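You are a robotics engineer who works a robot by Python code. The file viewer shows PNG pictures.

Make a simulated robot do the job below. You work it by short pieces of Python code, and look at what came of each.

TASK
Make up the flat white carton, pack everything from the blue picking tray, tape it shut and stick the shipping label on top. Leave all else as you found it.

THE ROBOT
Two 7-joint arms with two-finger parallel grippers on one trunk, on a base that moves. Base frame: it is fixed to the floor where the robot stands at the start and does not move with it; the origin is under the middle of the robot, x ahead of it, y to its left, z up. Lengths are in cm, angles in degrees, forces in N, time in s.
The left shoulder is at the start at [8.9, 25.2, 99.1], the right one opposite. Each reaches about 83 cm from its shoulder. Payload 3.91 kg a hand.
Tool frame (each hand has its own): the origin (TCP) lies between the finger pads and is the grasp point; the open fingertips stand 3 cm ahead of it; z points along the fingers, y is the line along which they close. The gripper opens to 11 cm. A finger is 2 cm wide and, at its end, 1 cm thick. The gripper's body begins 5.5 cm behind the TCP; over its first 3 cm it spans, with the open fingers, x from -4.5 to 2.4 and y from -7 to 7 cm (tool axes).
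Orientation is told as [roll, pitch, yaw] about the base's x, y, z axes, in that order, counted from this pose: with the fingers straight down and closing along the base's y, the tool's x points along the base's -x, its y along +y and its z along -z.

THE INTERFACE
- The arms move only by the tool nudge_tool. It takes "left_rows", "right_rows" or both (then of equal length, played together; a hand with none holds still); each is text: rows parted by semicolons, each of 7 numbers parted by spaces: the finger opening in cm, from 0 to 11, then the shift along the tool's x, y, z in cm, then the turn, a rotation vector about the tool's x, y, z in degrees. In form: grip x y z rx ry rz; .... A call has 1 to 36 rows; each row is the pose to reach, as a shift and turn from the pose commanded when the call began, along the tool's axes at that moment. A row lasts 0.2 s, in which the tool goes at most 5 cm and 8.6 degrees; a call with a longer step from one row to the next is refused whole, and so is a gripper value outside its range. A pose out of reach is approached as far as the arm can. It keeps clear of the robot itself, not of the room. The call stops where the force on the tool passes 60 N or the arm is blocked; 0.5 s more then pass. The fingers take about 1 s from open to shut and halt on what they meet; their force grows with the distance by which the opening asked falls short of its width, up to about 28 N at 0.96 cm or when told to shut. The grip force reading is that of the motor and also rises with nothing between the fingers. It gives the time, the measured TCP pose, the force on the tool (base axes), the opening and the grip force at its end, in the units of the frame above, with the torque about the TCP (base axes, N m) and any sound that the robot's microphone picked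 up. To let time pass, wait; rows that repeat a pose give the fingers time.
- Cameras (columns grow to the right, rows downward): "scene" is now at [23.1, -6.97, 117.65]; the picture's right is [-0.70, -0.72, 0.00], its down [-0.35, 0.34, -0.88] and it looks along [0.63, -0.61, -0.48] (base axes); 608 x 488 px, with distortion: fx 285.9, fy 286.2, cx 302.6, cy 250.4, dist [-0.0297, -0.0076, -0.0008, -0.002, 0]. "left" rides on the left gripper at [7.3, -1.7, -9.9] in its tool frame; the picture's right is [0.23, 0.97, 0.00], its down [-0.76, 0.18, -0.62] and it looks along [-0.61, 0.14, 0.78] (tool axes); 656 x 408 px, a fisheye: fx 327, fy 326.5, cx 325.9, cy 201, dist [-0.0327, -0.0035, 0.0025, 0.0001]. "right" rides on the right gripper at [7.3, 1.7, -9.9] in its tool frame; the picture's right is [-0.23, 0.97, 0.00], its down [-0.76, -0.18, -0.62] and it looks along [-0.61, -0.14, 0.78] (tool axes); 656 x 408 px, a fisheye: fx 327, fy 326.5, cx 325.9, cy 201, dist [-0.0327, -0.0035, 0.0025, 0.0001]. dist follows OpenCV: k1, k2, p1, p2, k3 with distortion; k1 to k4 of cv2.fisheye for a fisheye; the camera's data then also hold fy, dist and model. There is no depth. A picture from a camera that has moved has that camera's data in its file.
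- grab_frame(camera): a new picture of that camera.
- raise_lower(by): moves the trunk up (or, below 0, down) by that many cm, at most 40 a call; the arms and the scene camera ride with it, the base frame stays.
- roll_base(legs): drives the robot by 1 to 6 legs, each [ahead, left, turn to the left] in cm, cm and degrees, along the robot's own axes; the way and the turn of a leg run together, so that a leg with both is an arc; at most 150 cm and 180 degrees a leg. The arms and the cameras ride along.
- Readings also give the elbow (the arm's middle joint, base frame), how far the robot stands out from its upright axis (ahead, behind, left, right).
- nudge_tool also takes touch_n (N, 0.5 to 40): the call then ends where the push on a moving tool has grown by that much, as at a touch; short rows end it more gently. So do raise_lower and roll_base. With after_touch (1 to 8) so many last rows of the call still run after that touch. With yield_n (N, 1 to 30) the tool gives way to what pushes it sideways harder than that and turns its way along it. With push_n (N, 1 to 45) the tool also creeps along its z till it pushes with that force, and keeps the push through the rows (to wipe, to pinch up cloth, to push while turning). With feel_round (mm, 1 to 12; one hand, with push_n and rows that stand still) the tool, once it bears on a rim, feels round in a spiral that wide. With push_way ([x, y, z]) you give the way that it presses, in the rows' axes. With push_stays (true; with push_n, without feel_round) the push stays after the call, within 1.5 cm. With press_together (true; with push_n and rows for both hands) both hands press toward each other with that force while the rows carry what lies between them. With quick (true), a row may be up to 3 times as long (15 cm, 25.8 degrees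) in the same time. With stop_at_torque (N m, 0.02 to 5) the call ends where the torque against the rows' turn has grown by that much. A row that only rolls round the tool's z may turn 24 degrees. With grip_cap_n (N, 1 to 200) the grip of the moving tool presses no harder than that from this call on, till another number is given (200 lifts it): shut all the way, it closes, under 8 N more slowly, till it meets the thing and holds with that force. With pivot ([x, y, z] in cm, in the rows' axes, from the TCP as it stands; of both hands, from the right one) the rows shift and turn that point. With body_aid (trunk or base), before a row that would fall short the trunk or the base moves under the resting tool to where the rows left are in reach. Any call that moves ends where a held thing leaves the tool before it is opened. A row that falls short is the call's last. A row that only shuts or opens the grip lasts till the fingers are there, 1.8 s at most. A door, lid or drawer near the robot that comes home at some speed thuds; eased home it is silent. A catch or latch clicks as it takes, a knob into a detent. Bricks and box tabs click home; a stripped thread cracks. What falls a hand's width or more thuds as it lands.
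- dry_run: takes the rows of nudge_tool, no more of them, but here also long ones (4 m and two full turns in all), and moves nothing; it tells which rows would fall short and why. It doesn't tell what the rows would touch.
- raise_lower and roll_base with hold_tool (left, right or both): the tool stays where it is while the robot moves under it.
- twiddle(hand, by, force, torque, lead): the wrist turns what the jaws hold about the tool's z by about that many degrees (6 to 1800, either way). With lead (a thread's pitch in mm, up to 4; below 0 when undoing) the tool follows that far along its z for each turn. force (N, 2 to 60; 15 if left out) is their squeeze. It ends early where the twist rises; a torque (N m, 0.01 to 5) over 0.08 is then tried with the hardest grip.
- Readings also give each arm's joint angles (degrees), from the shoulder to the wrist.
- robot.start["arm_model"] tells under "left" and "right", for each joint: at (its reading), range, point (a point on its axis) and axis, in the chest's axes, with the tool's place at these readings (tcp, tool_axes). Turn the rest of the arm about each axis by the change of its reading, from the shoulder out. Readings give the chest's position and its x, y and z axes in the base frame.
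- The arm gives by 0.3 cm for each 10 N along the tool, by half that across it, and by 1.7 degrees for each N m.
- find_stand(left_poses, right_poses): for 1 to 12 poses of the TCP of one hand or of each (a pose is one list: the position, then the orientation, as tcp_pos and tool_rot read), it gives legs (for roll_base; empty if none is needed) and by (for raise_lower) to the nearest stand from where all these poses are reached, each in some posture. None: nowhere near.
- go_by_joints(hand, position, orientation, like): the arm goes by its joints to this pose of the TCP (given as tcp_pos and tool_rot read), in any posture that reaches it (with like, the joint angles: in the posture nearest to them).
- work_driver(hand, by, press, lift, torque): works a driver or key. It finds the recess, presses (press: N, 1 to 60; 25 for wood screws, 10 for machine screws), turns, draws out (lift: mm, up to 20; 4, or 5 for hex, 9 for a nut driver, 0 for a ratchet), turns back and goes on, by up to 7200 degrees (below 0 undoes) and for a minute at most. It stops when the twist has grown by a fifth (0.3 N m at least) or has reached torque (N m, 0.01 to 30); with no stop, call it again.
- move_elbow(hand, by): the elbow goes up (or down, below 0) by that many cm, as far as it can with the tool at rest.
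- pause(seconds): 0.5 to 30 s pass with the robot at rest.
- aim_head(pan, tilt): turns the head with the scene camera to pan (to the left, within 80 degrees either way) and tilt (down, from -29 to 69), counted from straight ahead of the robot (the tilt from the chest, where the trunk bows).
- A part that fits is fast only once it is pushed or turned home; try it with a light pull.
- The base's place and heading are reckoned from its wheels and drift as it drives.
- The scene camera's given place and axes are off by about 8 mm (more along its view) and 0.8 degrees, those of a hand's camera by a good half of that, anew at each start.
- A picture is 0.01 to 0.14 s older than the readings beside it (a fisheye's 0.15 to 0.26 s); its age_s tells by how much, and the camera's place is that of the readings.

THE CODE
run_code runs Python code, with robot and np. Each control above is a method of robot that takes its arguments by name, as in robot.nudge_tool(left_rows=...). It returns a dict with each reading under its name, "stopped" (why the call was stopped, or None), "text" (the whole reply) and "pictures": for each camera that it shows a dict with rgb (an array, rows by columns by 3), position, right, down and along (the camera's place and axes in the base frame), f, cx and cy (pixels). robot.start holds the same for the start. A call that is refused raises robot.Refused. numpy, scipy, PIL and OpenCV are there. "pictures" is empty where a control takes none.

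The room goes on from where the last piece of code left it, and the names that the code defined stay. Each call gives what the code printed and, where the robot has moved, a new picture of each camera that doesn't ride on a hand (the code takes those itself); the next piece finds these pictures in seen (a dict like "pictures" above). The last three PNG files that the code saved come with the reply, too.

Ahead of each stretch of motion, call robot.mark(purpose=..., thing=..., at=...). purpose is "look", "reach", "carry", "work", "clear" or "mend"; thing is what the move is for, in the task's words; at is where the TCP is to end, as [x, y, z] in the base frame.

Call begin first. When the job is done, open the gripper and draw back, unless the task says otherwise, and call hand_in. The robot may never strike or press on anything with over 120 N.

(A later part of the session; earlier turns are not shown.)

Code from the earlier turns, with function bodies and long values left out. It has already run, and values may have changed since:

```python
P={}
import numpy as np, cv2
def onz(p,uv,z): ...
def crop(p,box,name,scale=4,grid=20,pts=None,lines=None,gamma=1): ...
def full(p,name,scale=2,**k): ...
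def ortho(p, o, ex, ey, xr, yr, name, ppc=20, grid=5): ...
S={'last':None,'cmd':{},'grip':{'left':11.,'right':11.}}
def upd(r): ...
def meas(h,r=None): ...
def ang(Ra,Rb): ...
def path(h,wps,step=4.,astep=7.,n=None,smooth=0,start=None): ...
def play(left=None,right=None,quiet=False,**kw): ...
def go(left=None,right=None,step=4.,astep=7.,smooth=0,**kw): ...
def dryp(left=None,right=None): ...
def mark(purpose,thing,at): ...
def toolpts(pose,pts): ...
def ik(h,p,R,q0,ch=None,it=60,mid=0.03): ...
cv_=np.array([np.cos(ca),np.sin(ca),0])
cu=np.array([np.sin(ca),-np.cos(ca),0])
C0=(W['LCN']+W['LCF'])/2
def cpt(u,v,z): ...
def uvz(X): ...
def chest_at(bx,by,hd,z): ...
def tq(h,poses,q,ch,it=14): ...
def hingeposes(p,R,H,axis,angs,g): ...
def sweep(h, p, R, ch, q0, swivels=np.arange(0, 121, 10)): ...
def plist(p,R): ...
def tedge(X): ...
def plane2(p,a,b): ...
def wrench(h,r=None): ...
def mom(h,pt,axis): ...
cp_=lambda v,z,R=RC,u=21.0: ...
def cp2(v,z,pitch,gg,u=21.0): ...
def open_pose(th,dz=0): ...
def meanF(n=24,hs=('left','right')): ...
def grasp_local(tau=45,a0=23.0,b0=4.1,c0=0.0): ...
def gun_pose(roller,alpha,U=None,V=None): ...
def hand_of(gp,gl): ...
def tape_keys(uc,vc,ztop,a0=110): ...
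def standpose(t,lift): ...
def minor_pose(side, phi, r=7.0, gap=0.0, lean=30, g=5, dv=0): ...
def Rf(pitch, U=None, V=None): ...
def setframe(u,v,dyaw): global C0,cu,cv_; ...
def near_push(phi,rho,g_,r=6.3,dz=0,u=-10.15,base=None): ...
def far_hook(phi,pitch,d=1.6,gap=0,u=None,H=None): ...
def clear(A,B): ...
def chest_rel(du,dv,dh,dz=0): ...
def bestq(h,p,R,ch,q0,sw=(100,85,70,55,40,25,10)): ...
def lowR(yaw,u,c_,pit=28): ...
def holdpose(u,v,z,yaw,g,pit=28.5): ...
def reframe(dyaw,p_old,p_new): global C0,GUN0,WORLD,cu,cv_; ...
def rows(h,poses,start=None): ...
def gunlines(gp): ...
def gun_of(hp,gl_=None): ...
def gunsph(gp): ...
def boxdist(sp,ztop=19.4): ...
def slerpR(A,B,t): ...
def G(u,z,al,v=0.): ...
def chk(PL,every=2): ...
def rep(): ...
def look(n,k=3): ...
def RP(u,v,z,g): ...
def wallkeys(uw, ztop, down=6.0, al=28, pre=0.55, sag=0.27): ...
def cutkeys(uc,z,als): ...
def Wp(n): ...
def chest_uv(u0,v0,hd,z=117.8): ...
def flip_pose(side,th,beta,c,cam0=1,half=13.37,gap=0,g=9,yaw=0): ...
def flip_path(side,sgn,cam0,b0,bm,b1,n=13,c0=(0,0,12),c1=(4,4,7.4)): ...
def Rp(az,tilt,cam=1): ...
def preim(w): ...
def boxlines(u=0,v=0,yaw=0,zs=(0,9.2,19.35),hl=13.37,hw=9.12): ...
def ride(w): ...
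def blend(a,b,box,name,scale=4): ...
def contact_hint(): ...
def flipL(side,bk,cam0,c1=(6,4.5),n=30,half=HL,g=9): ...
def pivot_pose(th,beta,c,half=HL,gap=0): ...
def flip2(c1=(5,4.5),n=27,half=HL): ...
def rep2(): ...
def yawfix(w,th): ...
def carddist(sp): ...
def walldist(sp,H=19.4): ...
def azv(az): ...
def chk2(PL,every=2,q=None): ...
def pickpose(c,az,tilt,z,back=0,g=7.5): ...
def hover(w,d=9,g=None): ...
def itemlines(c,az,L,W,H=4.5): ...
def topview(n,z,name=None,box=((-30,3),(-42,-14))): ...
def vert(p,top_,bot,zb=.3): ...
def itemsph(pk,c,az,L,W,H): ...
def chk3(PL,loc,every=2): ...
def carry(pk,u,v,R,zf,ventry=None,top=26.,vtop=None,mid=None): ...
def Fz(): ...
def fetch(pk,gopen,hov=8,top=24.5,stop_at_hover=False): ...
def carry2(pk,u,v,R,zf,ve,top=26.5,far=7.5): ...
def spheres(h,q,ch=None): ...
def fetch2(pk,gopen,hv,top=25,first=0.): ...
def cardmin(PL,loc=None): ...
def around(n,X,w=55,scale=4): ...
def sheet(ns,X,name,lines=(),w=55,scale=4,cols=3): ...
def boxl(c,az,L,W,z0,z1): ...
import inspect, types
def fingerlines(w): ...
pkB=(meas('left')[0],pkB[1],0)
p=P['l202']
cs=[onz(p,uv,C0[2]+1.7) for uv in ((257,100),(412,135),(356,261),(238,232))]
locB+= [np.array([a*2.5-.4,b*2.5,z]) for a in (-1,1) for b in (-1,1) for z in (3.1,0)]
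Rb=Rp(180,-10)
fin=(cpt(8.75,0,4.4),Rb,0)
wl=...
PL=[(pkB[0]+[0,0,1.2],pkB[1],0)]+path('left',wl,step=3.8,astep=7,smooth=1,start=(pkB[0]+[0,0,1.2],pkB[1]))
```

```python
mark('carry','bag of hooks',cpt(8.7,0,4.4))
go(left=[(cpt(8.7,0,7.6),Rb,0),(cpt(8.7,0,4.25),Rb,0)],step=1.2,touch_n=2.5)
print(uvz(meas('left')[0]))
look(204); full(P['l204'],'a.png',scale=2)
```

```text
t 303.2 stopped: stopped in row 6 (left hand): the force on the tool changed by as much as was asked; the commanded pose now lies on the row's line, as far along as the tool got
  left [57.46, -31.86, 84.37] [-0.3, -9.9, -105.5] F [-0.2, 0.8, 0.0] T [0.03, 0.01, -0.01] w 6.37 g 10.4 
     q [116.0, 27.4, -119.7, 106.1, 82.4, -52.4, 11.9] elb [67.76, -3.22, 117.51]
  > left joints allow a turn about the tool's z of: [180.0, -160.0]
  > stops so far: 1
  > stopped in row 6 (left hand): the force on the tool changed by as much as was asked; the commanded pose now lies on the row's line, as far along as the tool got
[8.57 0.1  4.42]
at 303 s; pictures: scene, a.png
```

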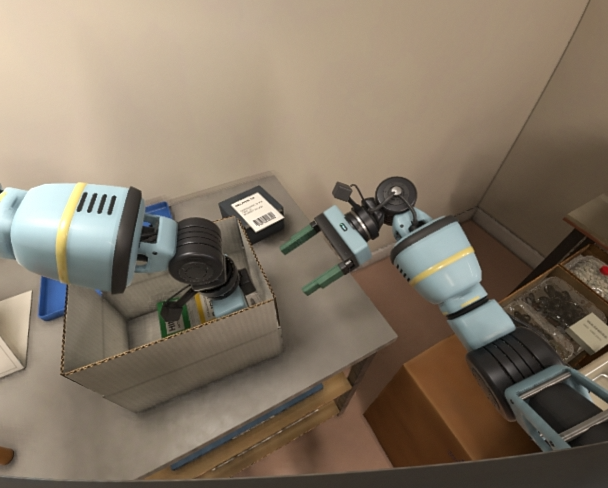

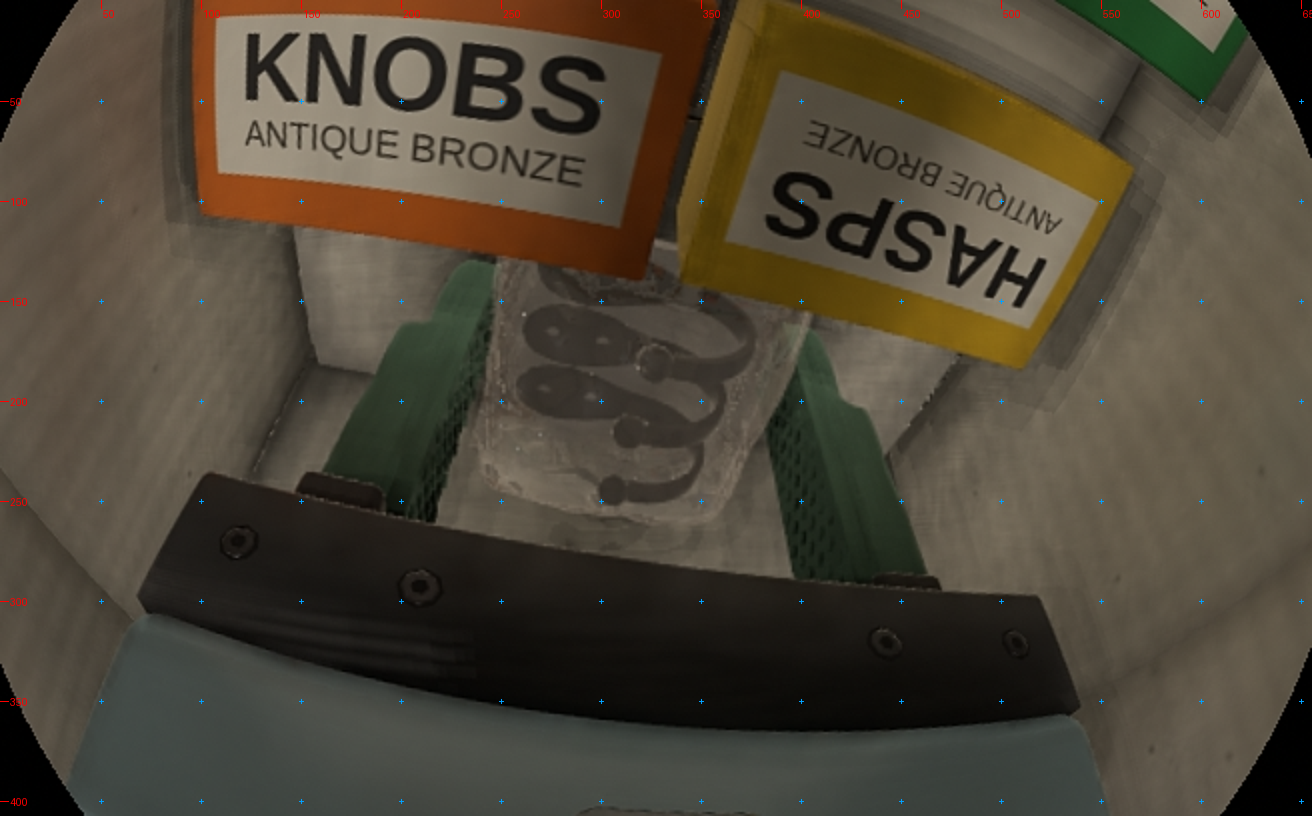

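```python
S['cmd']['left']=(meas('left')[0],Rb)
cB1=np.array([-24.2,33.9])
p,R=S['cmd']['left']
q0=np.array(S['last']['left_joint angles'],float)
def pickB1(az,tilt,g=8.6):
    t=np.radians(tilt)
    z=0.8+3*np.cos(t)+1*np.sin(t)
    return pickpose(cB1,az,tilt,z,back=(z-1.8)*np.tan(t)-0.0,g=g)
for az in (95,100,105,110,115):
    for tilt in (15,22,30,38):
        pk=pickB1(az,tilt)
        hv=hover(pk,7)
        wl=[(cpt(7,0,22),R,7.6),(cpt(2,8,27),slerpR(R,pk[1],.35),7.6),(cpt(-10,20,24),slerpR(R,pk[1],.8),pk[2]),hv,pk]
        PL=path('left',wl,step=4.2,astep=7.5,smooth=1)
        q=q0.copy(); cd=[];wd=[]
        for x in PL:
            q,ep,er=ik('left',x[0],x[1],q,it=16,mid=0.0); sp=spheres('left',q); cd.append(carddist(sp)); wd.append(walldist(sp))
        print(az,tilt,q.round(0),'%.1f'%ep,min(cd),min(wd[5:]))
```

```text
95 15 [ 106.   44. -112.   45.   98.  -54. -151.] 0.0 (np.float64(-0.3), 'fore9') (np.float64(9.8), 'body', 'L')
95 22 [ 109.   48. -117.   56.   90.  -46. -139.] 0.0 (np.float64(-0.6), 'fore9') (np.float64(8.9), 'body', 'L')
95 30 [ 113.   51. -125.   66.   76.  -38. -122.] 0.0 (np.float64(-0.1), 'fore9') (np.float64(7.7), 'body', 'L')
95 38 [ 116.   52. -132.   73.   57.  -33. -101.] 0.0 (np.float64(0.6), 'fore9') (np.float64(6.0), 'wrist', 'L')
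100 15 [ 106.   43. -112.   44.   97.  -55. -145.] 0.0 (np.float64(0.1), 'fore9') (np.float64(9.6), 'body', 'L')
100 22 [ 109.   47. -118.   56.   88.  -47. -132.] 0.0 (np.float64(0.0), 'fore9') (np.float64(8.7), 'body', 'L')
100 30 [ 113.   50. -125.   65.   74.  -40. -115.] 0.0 (np.float64(0.5), 'fore9') (np.float64(7.5), 'body', 'L')
100 38 [ 116.   50. -132.   72.   56.  -36.  -95.] 0.0 (np.float64(1.3), 'fore9') (np.float64(5.4), 'wrist', 'L')
105 15 [ 106.   42. -113.   44.   97.  -56. -139.] 0.0 (np.float64(0.6), 'fore9') (np.float64(9.5), 'body', 'L')
105 22 [ 110.   46. -119.   55.   87.  -48. -126.] 0.0 (np.float64(0.6), 'fore9') (np.float64(8.5), 'body', 'L')
105 30 [ 113.   48. -126.   65.   73.  -42. -109.] 0.0 (np.float64(1.2), 'fore9') (np.float64(7.3), 'body', 'L')
105 38 [ 116.   49. -132.   71.   57.  -40.  -90.] 0.0 (np.float64(2.0), 'fore9') (np.float64(4.8), 'wrist', 'L')
110 15 [ 106.   42. -114.   43.   96.  -57. -134.] 0.0 (np.float64(1.1), 'fore9') (np.float64(9.3), 'body', 'L')
110 22 [ 110.   45. -119.   54.   87.  -50. -121.] 0.0 (np.float64(1.2), 'fore9') (np.float64(8.3), 'body', 'L')
110 30 [ 113.   47. -126.   64.   73.  -45. -104.] 0.0 (np.float64(1.9), 'fore9') (np.float64(7.1), 'body', 'L')
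110 38 [ 115.   47. -132.   70.   58.  -43.  -86.] 0.0 (np.float64(2.8), 'fore9') (np.float64(4.4), 'wrist', 'L')
115 15 [ 106.   41. -114.   42.   96.  -58. -129.] 0.0 (np.float64(1.5), 'fore9') (np.float64(9.2), 'body', 'L')
115 22 [ 110.   44. -120.   53.   86.  -52. -115.] 0.0 (np.float64(1.8), 'fore9') (np.float64(8.3), 'body', 'L')
115 30 [ 113.   45. -126.   62.   73.  -47. -100.] 0.0 (np.float64(2.6), 'fore9') (np.float64(6.8), 'body', 'L')
115 38 [ 115.   45. -132.   69.   59.  -46.  -83.] 0.0 (np.float64(3.6), 'fore9') (np.float64(4.4), 'wrist', 'L')
at 303 s; pictures: none, as the robot has not moved
```

```python
ortho(P['l93'],cpt(0,0,1.8),cu,-cv_,(-36,-14),(-44,-24),'a.png',ppc=40,grid=2)
crop(P['s203'],(0,150,200,400),'b.png',scale=4)
crop(P['s202'],(0,150,200,400),'c.png',scale=4)
```

```text
at 303 s; pictures: a.png, b.png, c.png
```

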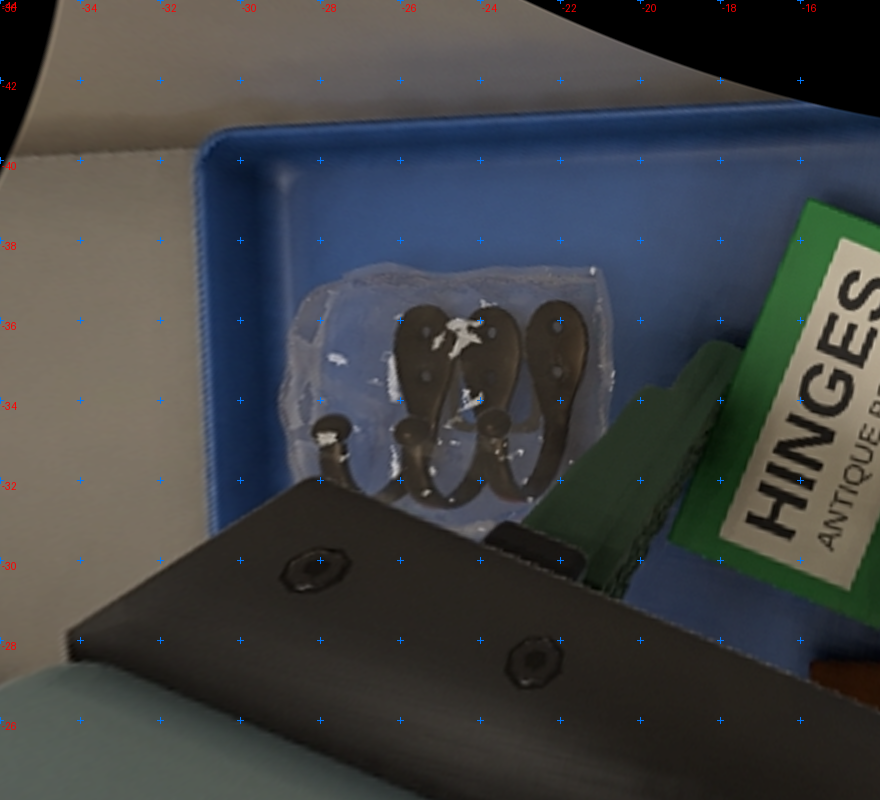

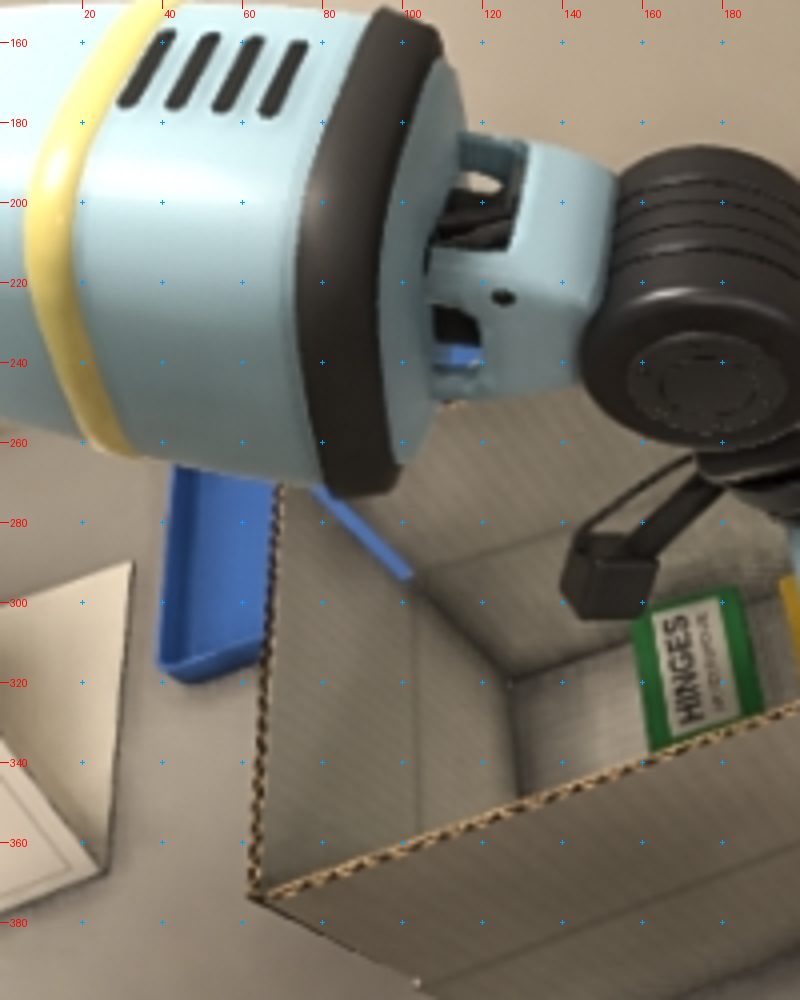

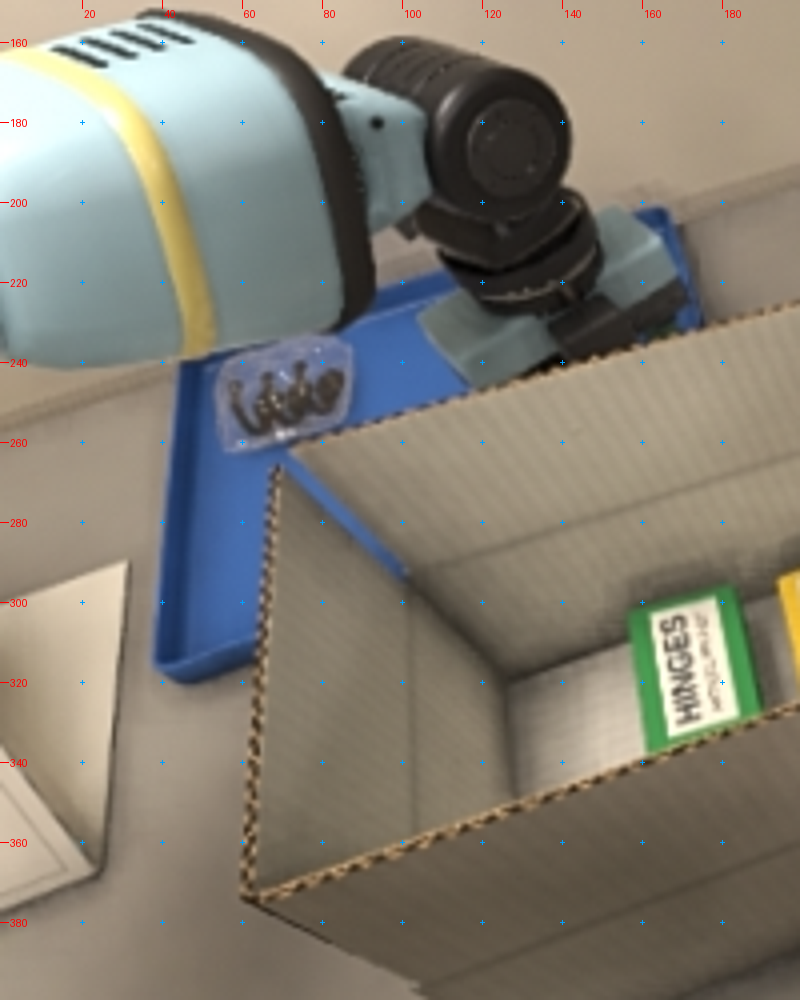

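```python
pk=pickB1(110,38,g=8.8); hv=hover(pk,6.5); hv=(hv[0]+[0,0,1.5],hv[1],hv[2])
print(uvz(pk[0]),uvz(hv[0]))
p,R=S['cmd']['left']
wl=[(cpt(7.4,0,21),R,7.6),(cpt(4.5,5,27),slerpR(R,pk[1],.25),7.6),(cpt(-5,17,26),slerpR(R,pk[1],.7),pk[2]),(cpt(-15,24.5,17),slerpR(R,pk[1],.97),pk[2]),hv]
p1=p+[0,0,1.5]-.2*cu
PL=[(p,R,7.6),(p1,R,7.6)]+path('left',wl,step=4.2,astep=7.5,smooth=1,start=(p1,R))
PL=[(a,b,max(c,7.6)) for a,b,c in PL]
chk2(PL+[pk],1)
```

```text
[-23.67  32.45   3.78] [-22.3   28.69  10.4 ]
0 [9. 0. 4.] [116, 28, -120, 106, 82, -52, 12] 0.0 elb z 118 card 17.3 elbow box 1.1 body R
1 [8. 0. 6.] [118, 29, -119, 108, 84, -53, 12] 0.0 elb z 119 card 17.6 elbow box 1.3 body R
2 [ 8.  0. 10.] [122, 30, -117, 111, 88, -57, 11] 0.0 elb z 121 card 18.6 elbow box 1.6 body R
3 [ 8.  0. 14.] [126, 32, -115, 113, 93, -60, 10] 0.0 elb z 123 card 19.8 elbow box 2.2 body far
4 [ 8.  0. 18.] [130, 33, -112, 113, 97, -63, 8] 0.0 elb z 125 card 21.2 elbow box 3.1 tip far
5 [ 7.  1. 21.] [134, 34, -110, 113, 101, -67, 4] 0.0 elb z 127 card 22.5 elbow box 2.4 tip far
6 [ 6.  2. 24.] [136, 34, -110, 110, 104, -73, -4] 0.0 elb z 128 card 23.8 elbow box 1.9 tip far
7 [ 5.  4. 26.] [138, 34, -110, 107, 104, -78, -13] 0.0 elb z 129 card 24.7 elbow box 2.9 tip far
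8 [ 4.  6. 27.] [140, 34, -110, 105, 103, -81, -21] 0.0 elb z 130 card 25.1 elbow box 4.3 tip far
9 [ 2.  8. 27.] [140, 35, -112, 104, 100, -83, -30] 0.0 elb z 130 card 25.1 elbow box 4.7 tip far
10 [-0. 11. 27.] [140, 36, -113, 103, 96, -84, -38] 0.0 elb z 129 card 25.0 elbow box 3.1 tip far
11 [-2. 13. 26.] [140, 37, -115, 102, 92, -84, -46] 0.0 elb z 129 card 24.8 elbow box 2.9 tip far
12 [-4. 15. 26.] [141, 39, -117, 101, 88, -84, -54] 0.0 elb z 129 card 23.6 tip box 4.1 tip far
13 [-6. 18. 25.] [140, 41, -120, 101, 82, -82, -61] 0.0 elb z 128 card 20.5 tip box 5.8 tip far
14 [-9. 20. 23.] [139, 44, -123, 101, 76, -78, -67] 0.0 elb z 127 card 17.5 tip box 6.6 body far
15 [-11.  22.  20.] [137, 46, -126, 100, 70, -74, -72] 0.0 elb z 126 card 14.9 tip box 5.3 body L
16 [-14.  24.  18.] [135, 49, -129, 99, 64, -70, -76] 0.0 elb z 125 card 12.9 body box 5.5 body L
17 [-17.  25.  15.] [133, 51, -131, 97, 59, -65, -79] 0.0 elb z 123 card 10.0 body box 6.4 wrist L
18 [-20.  27.  13.] [130, 52, -132, 93, 57, -59, -82] 0.0 elb z 122 card 7.7 body box 5.1 wrist L
19 [-22.  29.  10.] [127, 53, -133, 88, 55, -54, -84] 0.0 elb z 121 card 5.9 body box 5.4 wrist L
20 [-24.  32.   4.] [116, 47, -133, 70, 58, -43, -86] 0.0 elb z 117 card 2.8 fore9 box 6.4 fore9 L
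at 303 s; pictures: none, as the robot has not moved
```

```python
wl=[(cpt(7.4,-.2,23),R,7.6),(cpt(4.5,4.5,28),slerpR(R,pk[1],.25),7.6),(cpt(-5,17,26.5),slerpR(R,pk[1],.7),pk[2]),(cpt(-15,24.5,17.5),slerpR(R,pk[1],.97),pk[2]),hv]
PL=[(p,R,7.6),(p1,R,7.6)]+path('left',wl,step=4.2,astep=7.5,smooth=1,start=(p1,R))
PL=[(a,b,max(c,7.6)) for a,b,c in PL]
mark('clear','bag of hooks',PL[4][0])
play(left=PL[:1],quiet=True)
mark('reach','last bag of hooks',pk[0])
play(left=PL[1:])
look(205)
sheet(['l205'],cpt(*cB1,2),'a.png',lines=fingerlines(pk),w=110,scale=4,cols=1)
ortho(P['l205'],cpt(0,0,1.7),cu,-cv_,(-36,-14),(-44,-24),'b.png',ppc=40,grid=2)
chk2([hv,hover(pk,3),pk],1)
full(P['s205'],'c.png',scale=2)
```

```text
!! off left [ 0.15 -0.55 -0.42] 0.8077739256072872
t 308.4 stopped: None
  left [93.23, -10.02, 89.93] [0.0, 37.7, -175.8] F [0.6, -0.4, 0.3] T [0.02, 0.0, -0.03] w 8.75 g 0.0 
     q [120.6, 55.3, -123.5, 86.7, 53.4, -56.9, -88.0] elb [67.53, 12.98, 118.55]
  > left joints allow a turn about the tool's z of: [90.0, -280.0]
  > stops so far: 1
0 [-22.  29.  10.] [121, 56, -124, 88, 53, -58, -87] 0.0 elb z 119 card 5.9 body box 5.4 wrist L
1 [-23.  31.   6.] [115, 52, -124, 78, 53, -51, -87] 0.0 elb z 117 card 3.7 fore9 box 6.3 wrist L
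2 [-24.  32.   4.] [111, 49, -124, 70, 55, -46, -90] 0.0 elb z 115 card 2.5 fore9 box 6.5 fore9 L
at 308 s; pictures: scene, a.png, b.png, c.png
```

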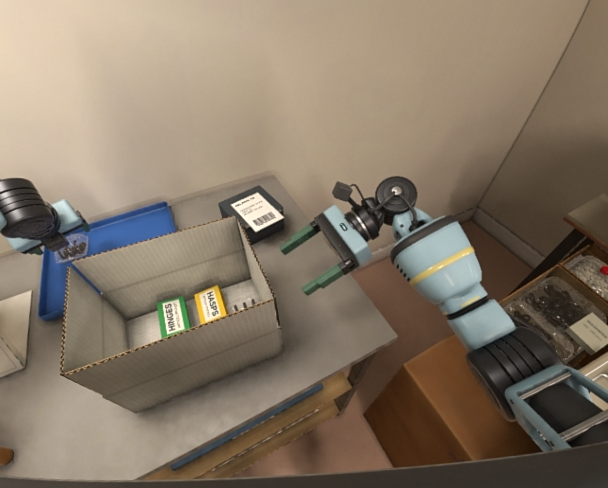

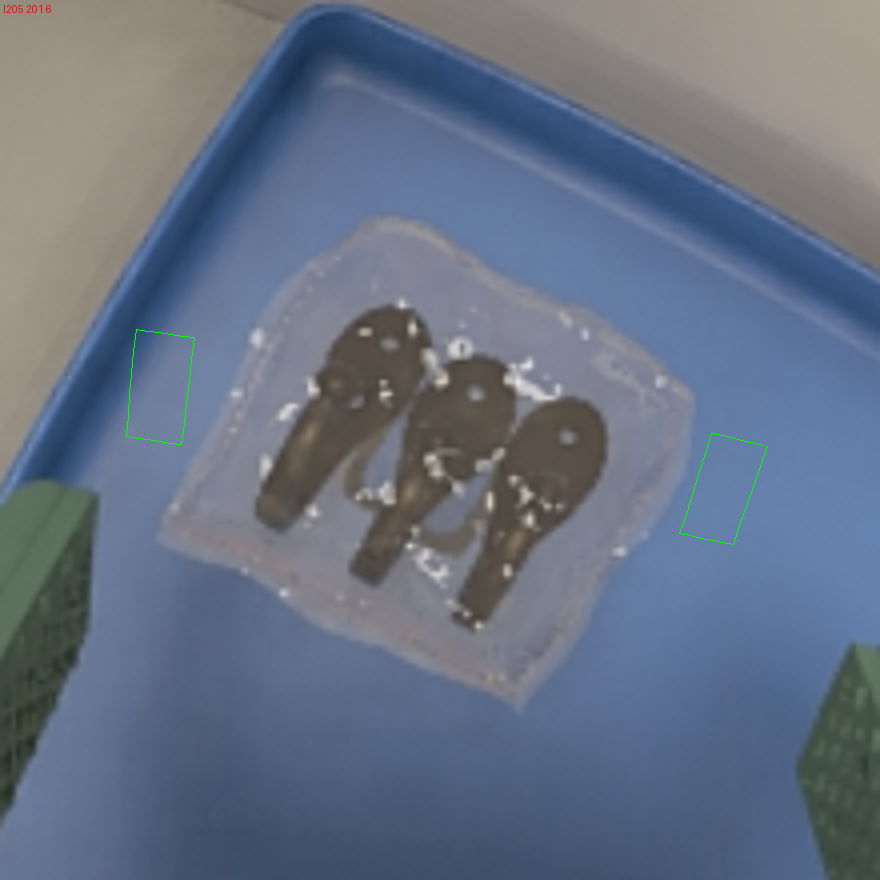

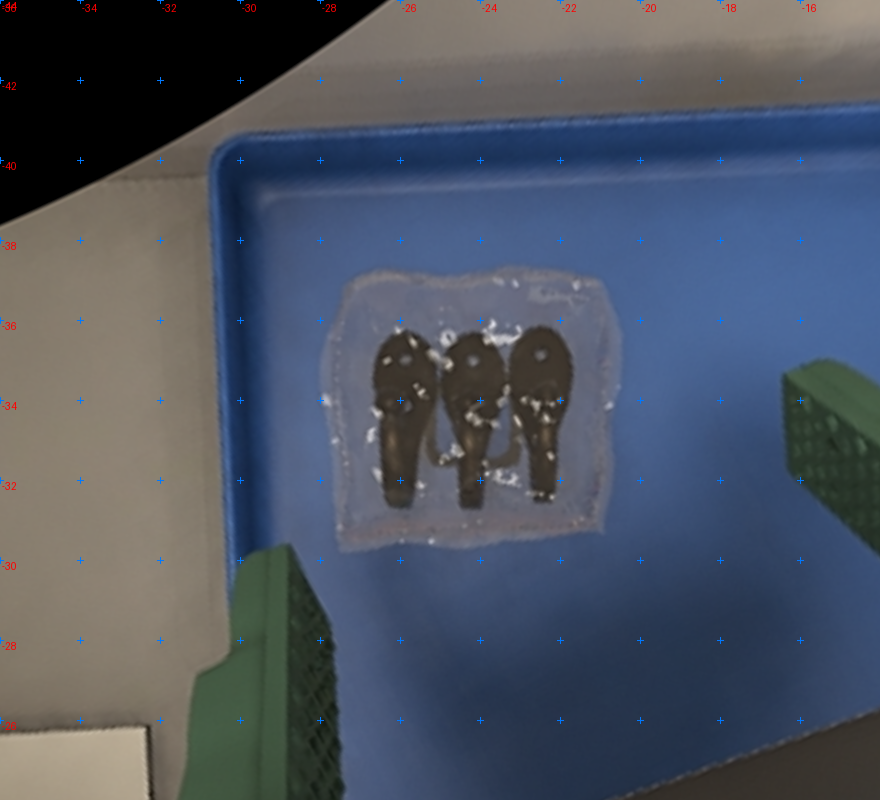

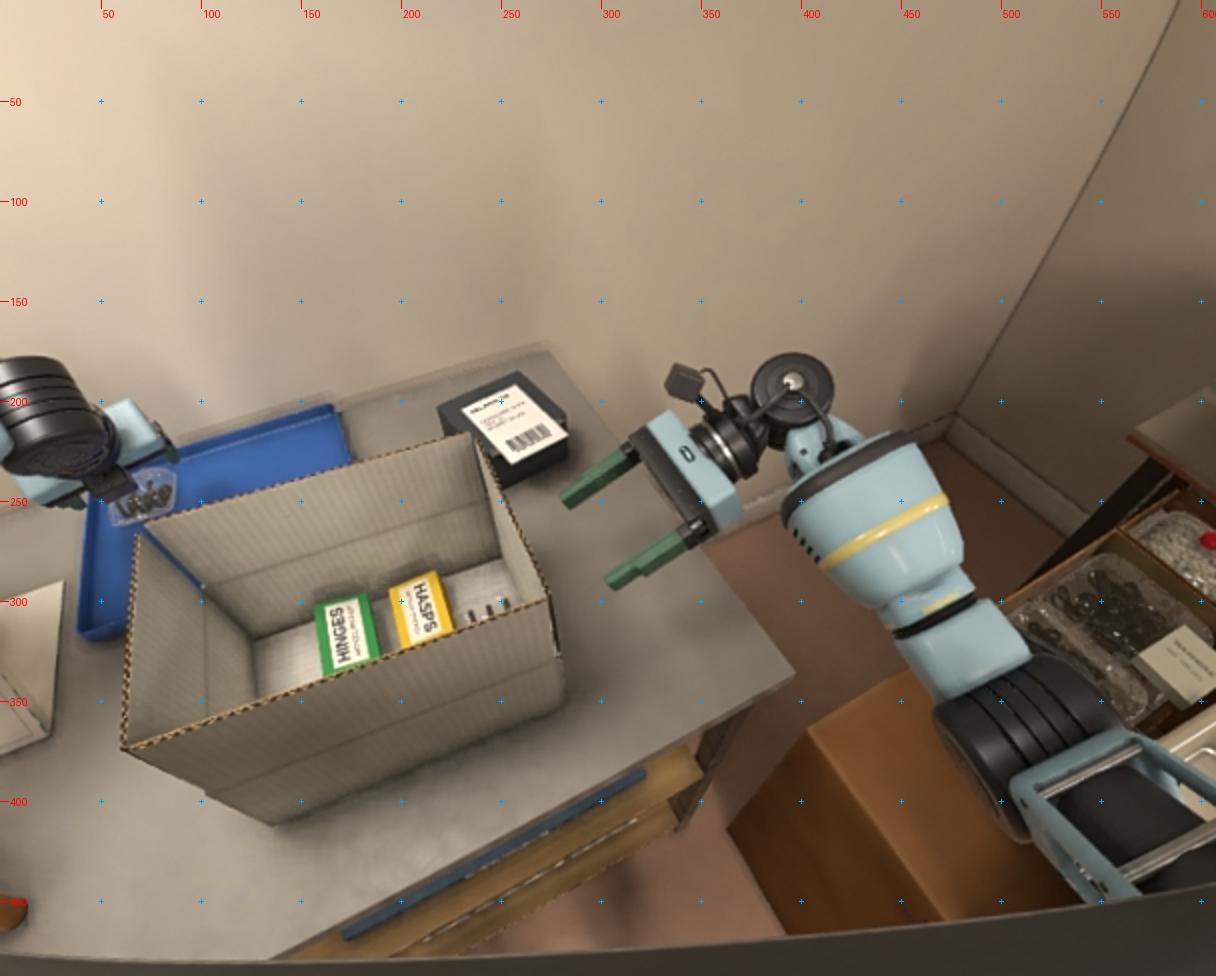

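```python
pk=(pk[0]+.1*cu+[0,0,.1],pk[1],8.6)
mark('reach','last bag of hooks',pk[0])
go(left=[hover(pk,3),pk],step=2.2,touch_n=5)
if not S['last']['stopped']:
    play(left=[(pk[0],pk[1],0)],grip_cap_n=12)
look(206); full(P['l206'],'a.png',scale=2)
print(uvz(meas('left')[0]), carddist(spheres('left',np.array(S['last']['left_joint angles']))))
```

```text
!! off left [ 0.36 -0.38 -0.23] 0.680545146270431
t 312.0 stopped: None
  left [97.4, -9.6, 83.6] [-0.2, 37.6, -175.7] F [0.0, -0.6, -0.3] T [-0.01, 0.0, -0.04] w 8.59 g 0.1 
     q [110.2, 48.3, -122.3, 69.0, 55.4, -46.3, -91.3] elb [67.85, 9.03, 114.31]
  > left joints allow a turn about the tool's z of: [90.0, -360.0]
  > stops so far: 1
!! off left [ 0.34 -0.42 -0.24] 0.7704814695383522
t 313.3 stopped: None
  left [97.38, -9.64, 83.59] [-0.2, 37.8, -175.9] F [0.4, 1.2, 0.4] T [-0.02, 0.01, 0.0] w 6.75 g 9.6 
     q [110.9, 48.0, -123.9, 69.0, 55.8, -45.7, -90.8] elb [68.08, 8.87, 114.99]
  > left_mean force: [0.0, 0.08, 0.07]
  > right_mean force: [-0.26, -0.16, -0.12]
  > left joints allow a turn about the tool's z of: [90.0, -360.0]
  > stops so far: 1
[-23.25  32.88   3.64] (np.float64(2.8), 'fore9')
at 313 s; pictures: scene, a.png
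```

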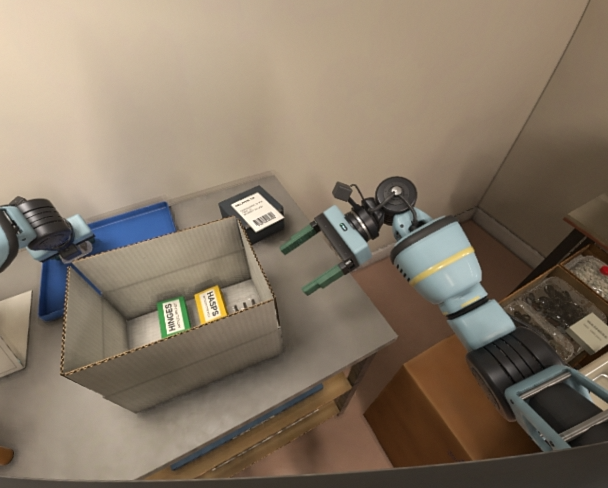

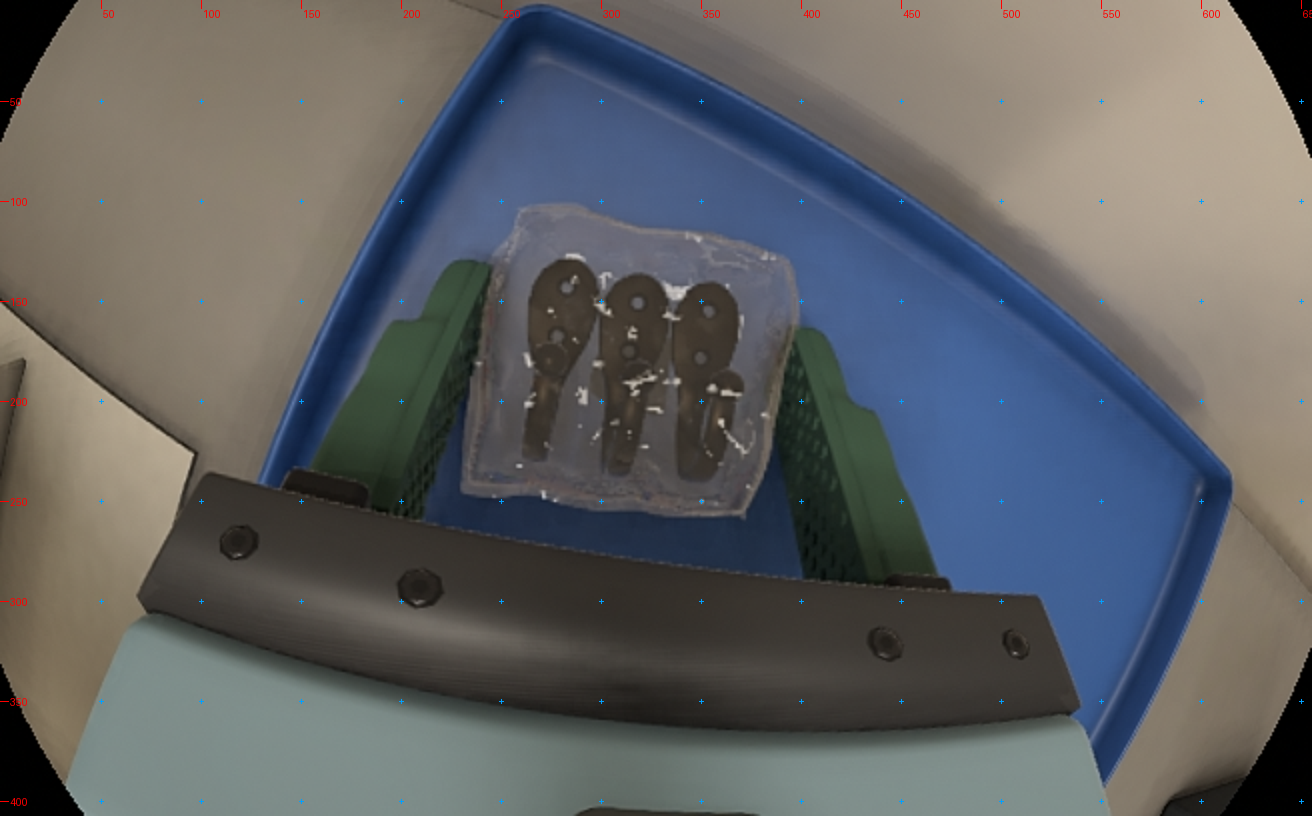

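```python
pk=(meas('left')[0],meas('left')[1],0)
p=P['l206']
cs=[onz(p,uv,C0[2]+1.7) for uv in ((259,104),(395,130),(372,258),(231,247))]
print([uvz(c).round(2) for c in cs]); print([ (pk[1].T@(c-pk[0])).round(2) for c in cs])
p=P['l200']
for nm,uv,z in (('red',(260,110),4.3),('red',(244,255),4.3),('red',(403,136),4.3),('redbot',(271,91),.7),('green',(283,99),4.8),('green',(298,0),4.8),('wall',(152,100),.7),('wall',(153,10),.7),('wall',(156,200),.7),('wallR',(627,52),.7),('wallR',(523,259),.7)):
    print(nm,uvz(onz(p,uv,C0[2]+z)).round(2))
```

```text
[array([-27.58,  35.61,   1.7 ]), array([-21.45,  37.85,   1.7 ]), array([-19.46,  31.96,   1.7 ]), array([-25.46,  29.3 ,   1.7 ])]
[array([ 1.97, -3.18,  4.  ]), array([2.05, 3.35, 4.03]), array([-2.86,  3.28,  0.23]), array([-3.29, -3.26, -0.08])]
red [-6.88 -0.46  4.3 ]
red [-6.92 -7.95  4.3 ]
red [-1.52 -0.37  4.3 ]
redbot [-6.92 -0.85  0.7 ]
green [-6.1   0.27  4.8 ]
green [-6.25  3.67  4.8 ]
wall [-13.07  -2.09   0.7 ]
wall [-13.28   2.59   0.7 ]
wall [-13.21  -8.52   0.7 ]
wallR [12.88  8.67  0.7 ]
wallR [13.17 -8.83  0.7 ]
at 313 s; pictures: none, as the robot has not moved
```

```python
locB1=[pk[1].T@(c-pk[0]) for c in cs]
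cc_=np.mean(cs,0)
locB1+=[pk[1].T@(cc_+.7*(c-cc_)+[0,0,dz]-pk[0]) for c in cs for dz in (-1.1,2.2)]
Rb=Rp(180,32)
S['cmd']['left']=(S['cmd']['left'][0],S['cmd']['left'][1])
p0=S['cmd']['left'][0]; R0=S['cmd']['left'][1]
wl=[(cpt(-21.5,30,10),R0,0),(cpt(-15,23,22),slerpR(R0,Rb,.25),0),(cpt(-9,12,27.5),slerpR(R0,Rb,.7),0),(cpt(-6.5,2.5,26),Rb,0),(cpt(-7,0,20),Rb,0),(cpt(-8.4,0.3,9.8),Rb,0)]
PL=[(p0+[0,0,1.2],R0,0)]+path('left',wl,step=3.8,astep=7,smooth=1,start=(p0+[0,0,1.2],R0))
fin=(cpt(-9.1,0.3,4.4),Rb,0)
chk3(PL+[fin],locB1,1)
print([uvz(c).round(1) for c in toolpts(fin,locB1)])
dryp(left=PL+[fin])
```

```text
0 [-23.6  32.4   5.1] [113, 50, -124, 72, 55, -48, -90] 0.0 elb z 116 card 2.8 fore9 box 6.9 fore9 L item 23.1 item L
1 [-22.2  30.9   8.2] [118, 52, -124, 80, 54, -53, -89] 0.0 elb z 118 card 4.6 fore9 box 6.3 wrist L item 21.0 item L
2 [-20.8  29.3  11.2] [122, 53, -123, 86, 55, -59, -86] 0.0 elb z 119 card 6.9 fore9 box 5.6 wrist L item 18.8 item L
3 [-19.3  27.6  14.1] [125, 53, -122, 90, 57, -67, -82] 0.0 elb z 120 card 8.4 body box 6.4 wrist L item 16.3 item L
4 [-17.7  25.9  17. ] [128, 52, -121, 94, 60, -74, -78] 0.0 elb z 122 card 9.9 body box 7.5 body L item 13.9 item L
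5 [-16.2  24.2  19.8] [131, 50, -119, 96, 63, -81, -74] 0.0 elb z 123 card 12.2 body box 7.0 body L item 11.5 item L
6 [-14.7  22.2  22. ] [133, 49, -118, 98, 66, -87, -68] 0.0 elb z 124 card 12.9 item box 6.7 body L item 9.0 item L
7 [-13.4  20.   23.5] [134, 46, -116, 100, 70, -94, -61] 0.0 elb z 125 card 13.3 item box 7.0 body L item 6.7 item L
8 [-12.1  17.6  24.7] [134, 44, -115, 101, 75, -99, -53] 0.0 elb z 126 card 14.6 item box 7.7 body far item 5.1 item far
9 [-10.8  15.2  25.9] [135, 42, -113, 101, 80, -104, -44] 0.0 elb z 126 card 16.5 item box 8.9 body far item 4.5 item far
10 [-9.6 12.8 26.8] [135, 40, -111, 102, 86, -108, -35] 0.0 elb z 127 card 18.8 item box 9.9 body far item 4.1 item far
11 [-8.5 10.  27. ] [135, 38, -109, 103, 91, -111, -25] 0.0 elb z 127 card 20.9 item box 10.3 body far item 3.9 item far
12 [-7.7  7.  26.7] [134, 37, -108, 106, 97, -113, -14] 0.0 elb z 127 card 22.1 item box 10.0 body far item 3.7 item far
13 [-7.   4.1 25.8] [133, 37, -107, 108, 102, -112, -4] 0.0 elb z 126 card 22.1 elbow box 9.2 body far item 3.4 item far
14 [-6.8  1.9 23.8] [131, 36, -108, 111, 103, -110, 4] 0.0 elb z 125 card 21.3 elbow box 7.5 body far item 2.7 item L
15 [-7.   0.6 20.7] [128, 36, -110, 114, 101, -107, 7] 0.0 elb z 124 card 20.1 elbow box 5.0 body far item 1.8 item L
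16 [-7.4  0.2 17.1] [125, 36, -112, 115, 97, -104, 8] 0.0 elb z 122 card 18.8 elbow box 2.6 body far item 1.3 item L
17 [-7.9  0.2 13.5] [121, 36, -114, 114, 93, -101, 9] 0.0 elb z 120 card 17.5 elbow box 1.5 body far item 0.9 item L
18 [-8.4  0.3  9.8] [117, 36, -117, 113, 89, -98, 9] 0.0 elb z 118 card 16.4 elbow box 1.4 body far item 0.4 item L
19 [-9.1  0.3  4.4] [112, 35, -120, 109, 83, -94, 9] 0.0 elb z 115 card 15.2 elbow box 0.2 cam L item -0.3 item L
[array([-12.9,  -2.9,   2.1]), array([-13. ,   3.6,   2.1]), array([-6.8,  3.6,  2.7]), array([-6.3, -3. ,  2.7]), array([-11.8,  -1.9,   1.1]), array([-12.2,  -1.9,   4.3]), array([-11.9,   2.7,   1.1]), array([-12.2,   2.7,   4.4]), array([-7.6,  2.6,  1.5]), array([-7.9,  2.6,  4.8]), array([-7.2, -2. ,  1.5]), array([-7.5, -2. ,  4.8])]
20 of 20 rows: every row is in reach
at 313 s; pictures: scene
```

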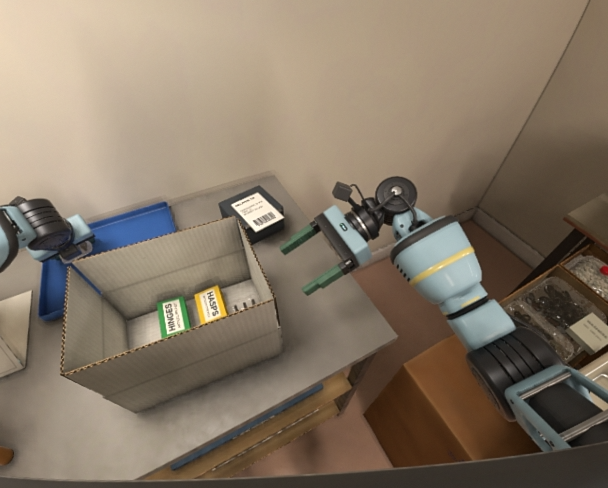

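```python
mark('carry','last bag of hooks',fin[0])
play(left=PL)
look(207); full(P['l207'],'a.png',scale=2)
print(uvz(meas('left')[0]))
p=P['l207']
ortho(p,cpt(0,0,0.7),cu,-cv_,(-18,0),(-11,11),'b.png',ppc=40,grid=2)
```

```text
!! off left [ 0.1  -0.09 -0.23] 175.98435697709823
t 317.6 stopped: None
  left [62.16, -15.62, 89.52] [-0.2, 31.9, -105.8] F [-1.2, -0.4, -0.4] T [-0.02, -0.04, 0.01] w 6.74 g 9.4 
     q [122.8, 33.4, -122.9, 112.9, 91.8, -93.1, 8.0] elb [68.08, 0.52, 120.48]
  > left joints allow a turn about the tool's z of: [180.0, -160.0]
  > stops so far: 1
[-8.33  0.42  9.57]
at 318 s; pictures: scene, a.png, b.png
```

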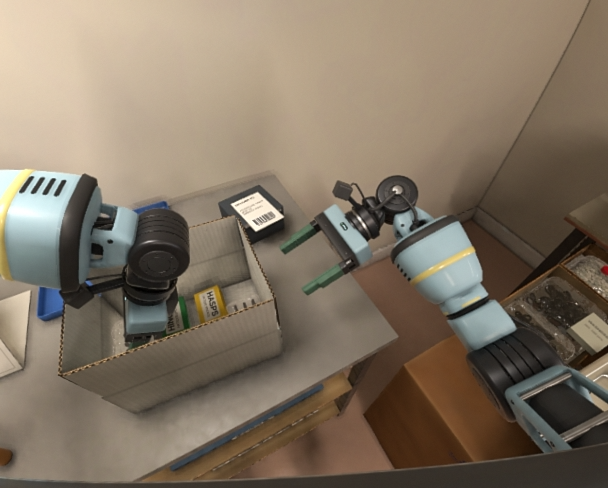

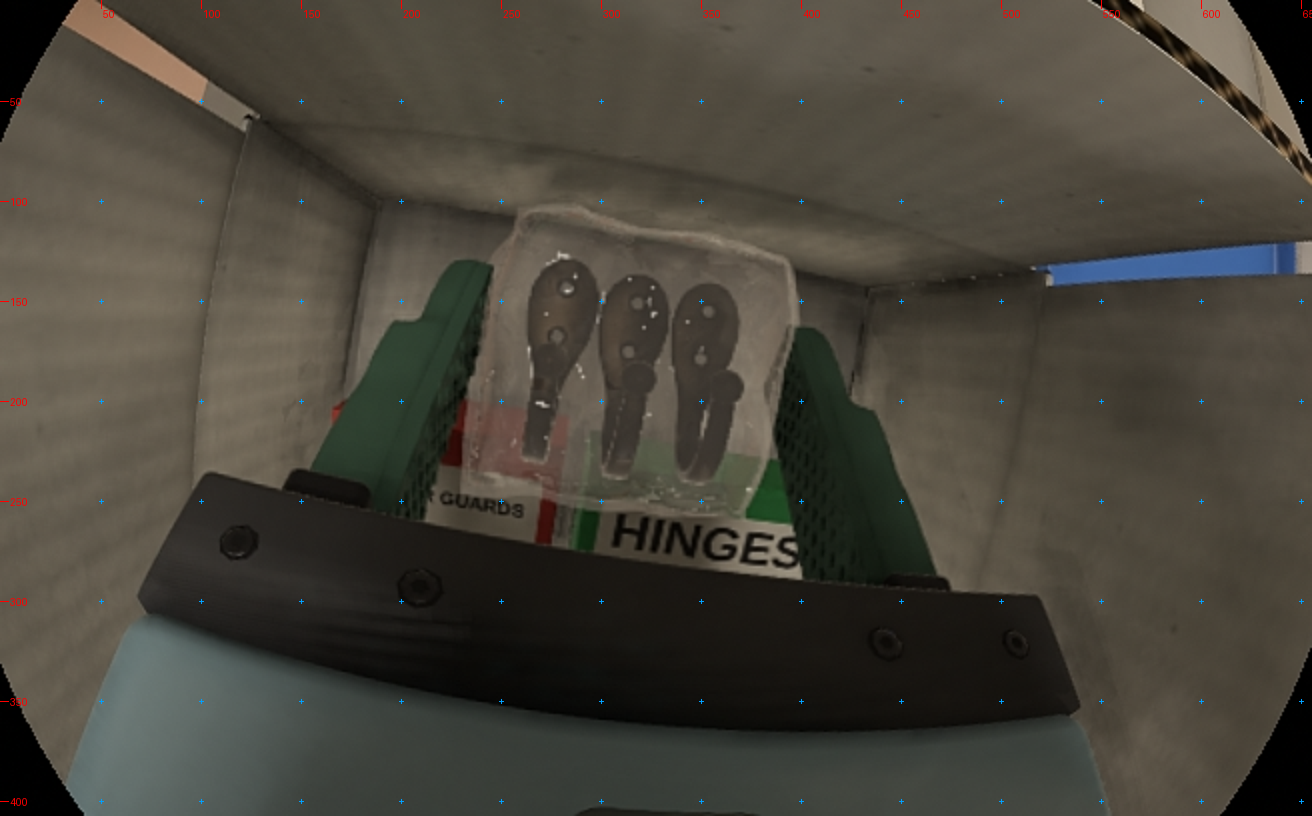

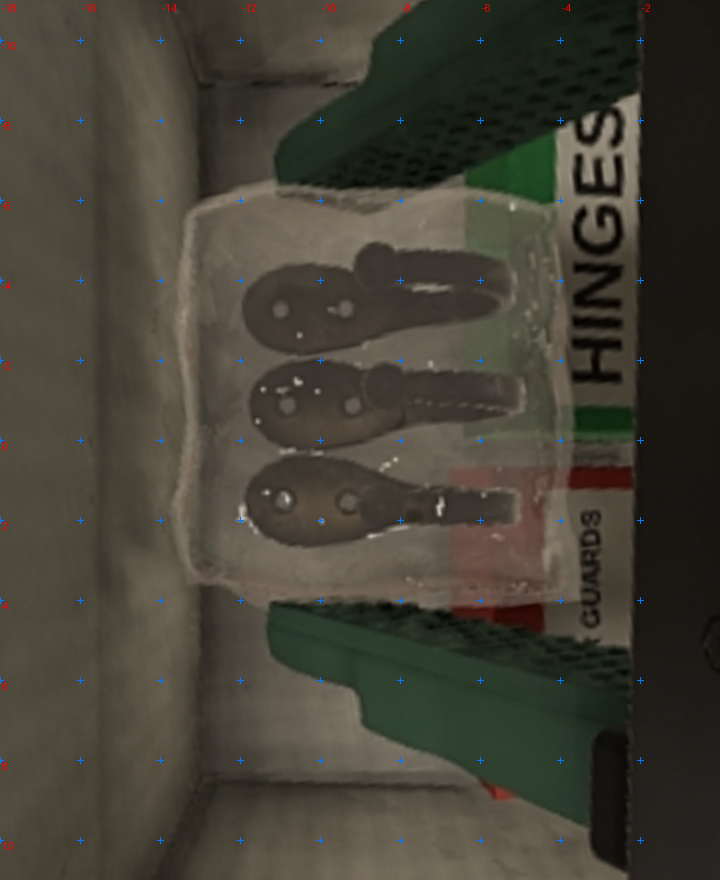

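```python
import dis
def gl_used(code):
    s=set(i.argval for i in dis.get_instructions(code) if i.opname=='LOAD_GLOBAL')
    for c in code.co_consts:
        if isinstance(c,types.CodeType): s|=gl_used(c)
    return s
USED={}
for n_,v_ in list(globals().items()):
    if isinstance(v_,types.FunctionType) and v_.__globals__ is globals():
        for g_ in gl_used(v_.__code__):
            if g_ in globals() and not isinstance(globals()[g_],(types.FunctionType,types.ModuleType,type)): USED.setdefault(g_,[]).append(n_)
for g_ in sorted(USED): print(g_,USED[g_][:8])
R0=np.diag([-1.,1,-1])
print(ang(meas('left')[1],Rb), ang(S['cmd']['left'][1],Rb), uvz(S['cmd']['left'][0]))
```

```text
AM ['fk', 'ik', 'sols', 'tq', 'sweep', 'bestq']
B0 ['preim']
B1 ['preim']
BX ['minor_pose']
Bn ['ride']
Bt ['ride']
C0 ['cpt', 'uvz', 'setframe', 'reframe']
CAL ['grab', 'bundle']
E0 ['standpose']
GUN0 ['reframe']
HD1 ['preim']
HDt ['ride']
HF ['far_hook']
HN ['near_push']
P ['bundle', 'look', 'Wp', 'topview', 'around', 'sheet']
R0 ['rpy2R', 'R2rpy']
RA ['standpose']
RAW ['bundle']
RLf ['near_push']
RS ['open_pose']
Rh_ ['RP']
S ['upd', 'meas', 'sync', 'show', 'path', 'rows', 'play', 'chest']
W ['tedge']
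WORLD ['reframe', 'Wp']
Z ['cpt', 'Rl', 'Rr', 'chest_at', 'sweep', 'tedge', 'gun_pose', 'minor_pose']
ZT ['vert']
cB1 ['pickB1']
cF ['flipL', 'flip2']
cardA ['carddist']
ce ['carddist']
cu ['cpt', 'Rl', 'Rr', 'uvz', 'Rh', 'meanF', 'gun_pose', 'standpose']
cup ['carddist']
cv_ ['cpt', 'uvz', 'Rh', 'meanF', 'gun_pose', 'Rf', 'setframe', 'near_push']
g ['cp_']
gF ['far_hook']
gS ['open_pose']
gl ['gun_of', 'G']
hd ['preim', 'ride']
known ['bundle']
obs ['bundle']
pA ['standpose']
qR ['lowR']
robot ['play', 'dry', 'dryp', 'mark', '_grab', 'meanF']
uF ['far_hook']
uL ['sq_pose']
vS ['open_pose']
0.6736064989279433 7.834084141825774e-15 [-8.4  0.3  9.8]
at 318 s; pictures: none, as the robot has not moved
```

```python
mark('carry','last bag of hooks',fin[0])
go(left=[(cpt(-9.15,.3,7.8),Rb,0),(cpt(-9.15,.3,4.3),Rb,0)],step=1.2,touch_n=3.5)
print(uvz(meas('left')[0]))
look(208); full(P['l208'],'a.png',scale=2)
```

```text
t 320.3 stopped: stopped in row 5 (left hand): the force on the tool changed by as much as was asked; the commanded pose now lies on the row's line, as far along as the tool got
  left [62.36, -14.98, 85.06] [-0.2, 31.9, -105.7] F [-0.2, -0.1, 0.1] T [-0.01, -0.02, 0.01] w 6.77 g 10.0 
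     q [117.3, 32.5, -125.4, 109.7, 86.9, -89.2, 8.1] elb [67.86, -0.06, 117.83]
  > left joints allow a turn about the tool's z of: [180.0, -160.0]
  > stops so far: 1
  > stopped in row 5 (left hand): the force on the tool changed by as much as was asked; the commanded pose now lies on the row's line, as far along as the tool got
[-9.    0.45  5.11]
at 320 s; pictures: scene, a.png
```

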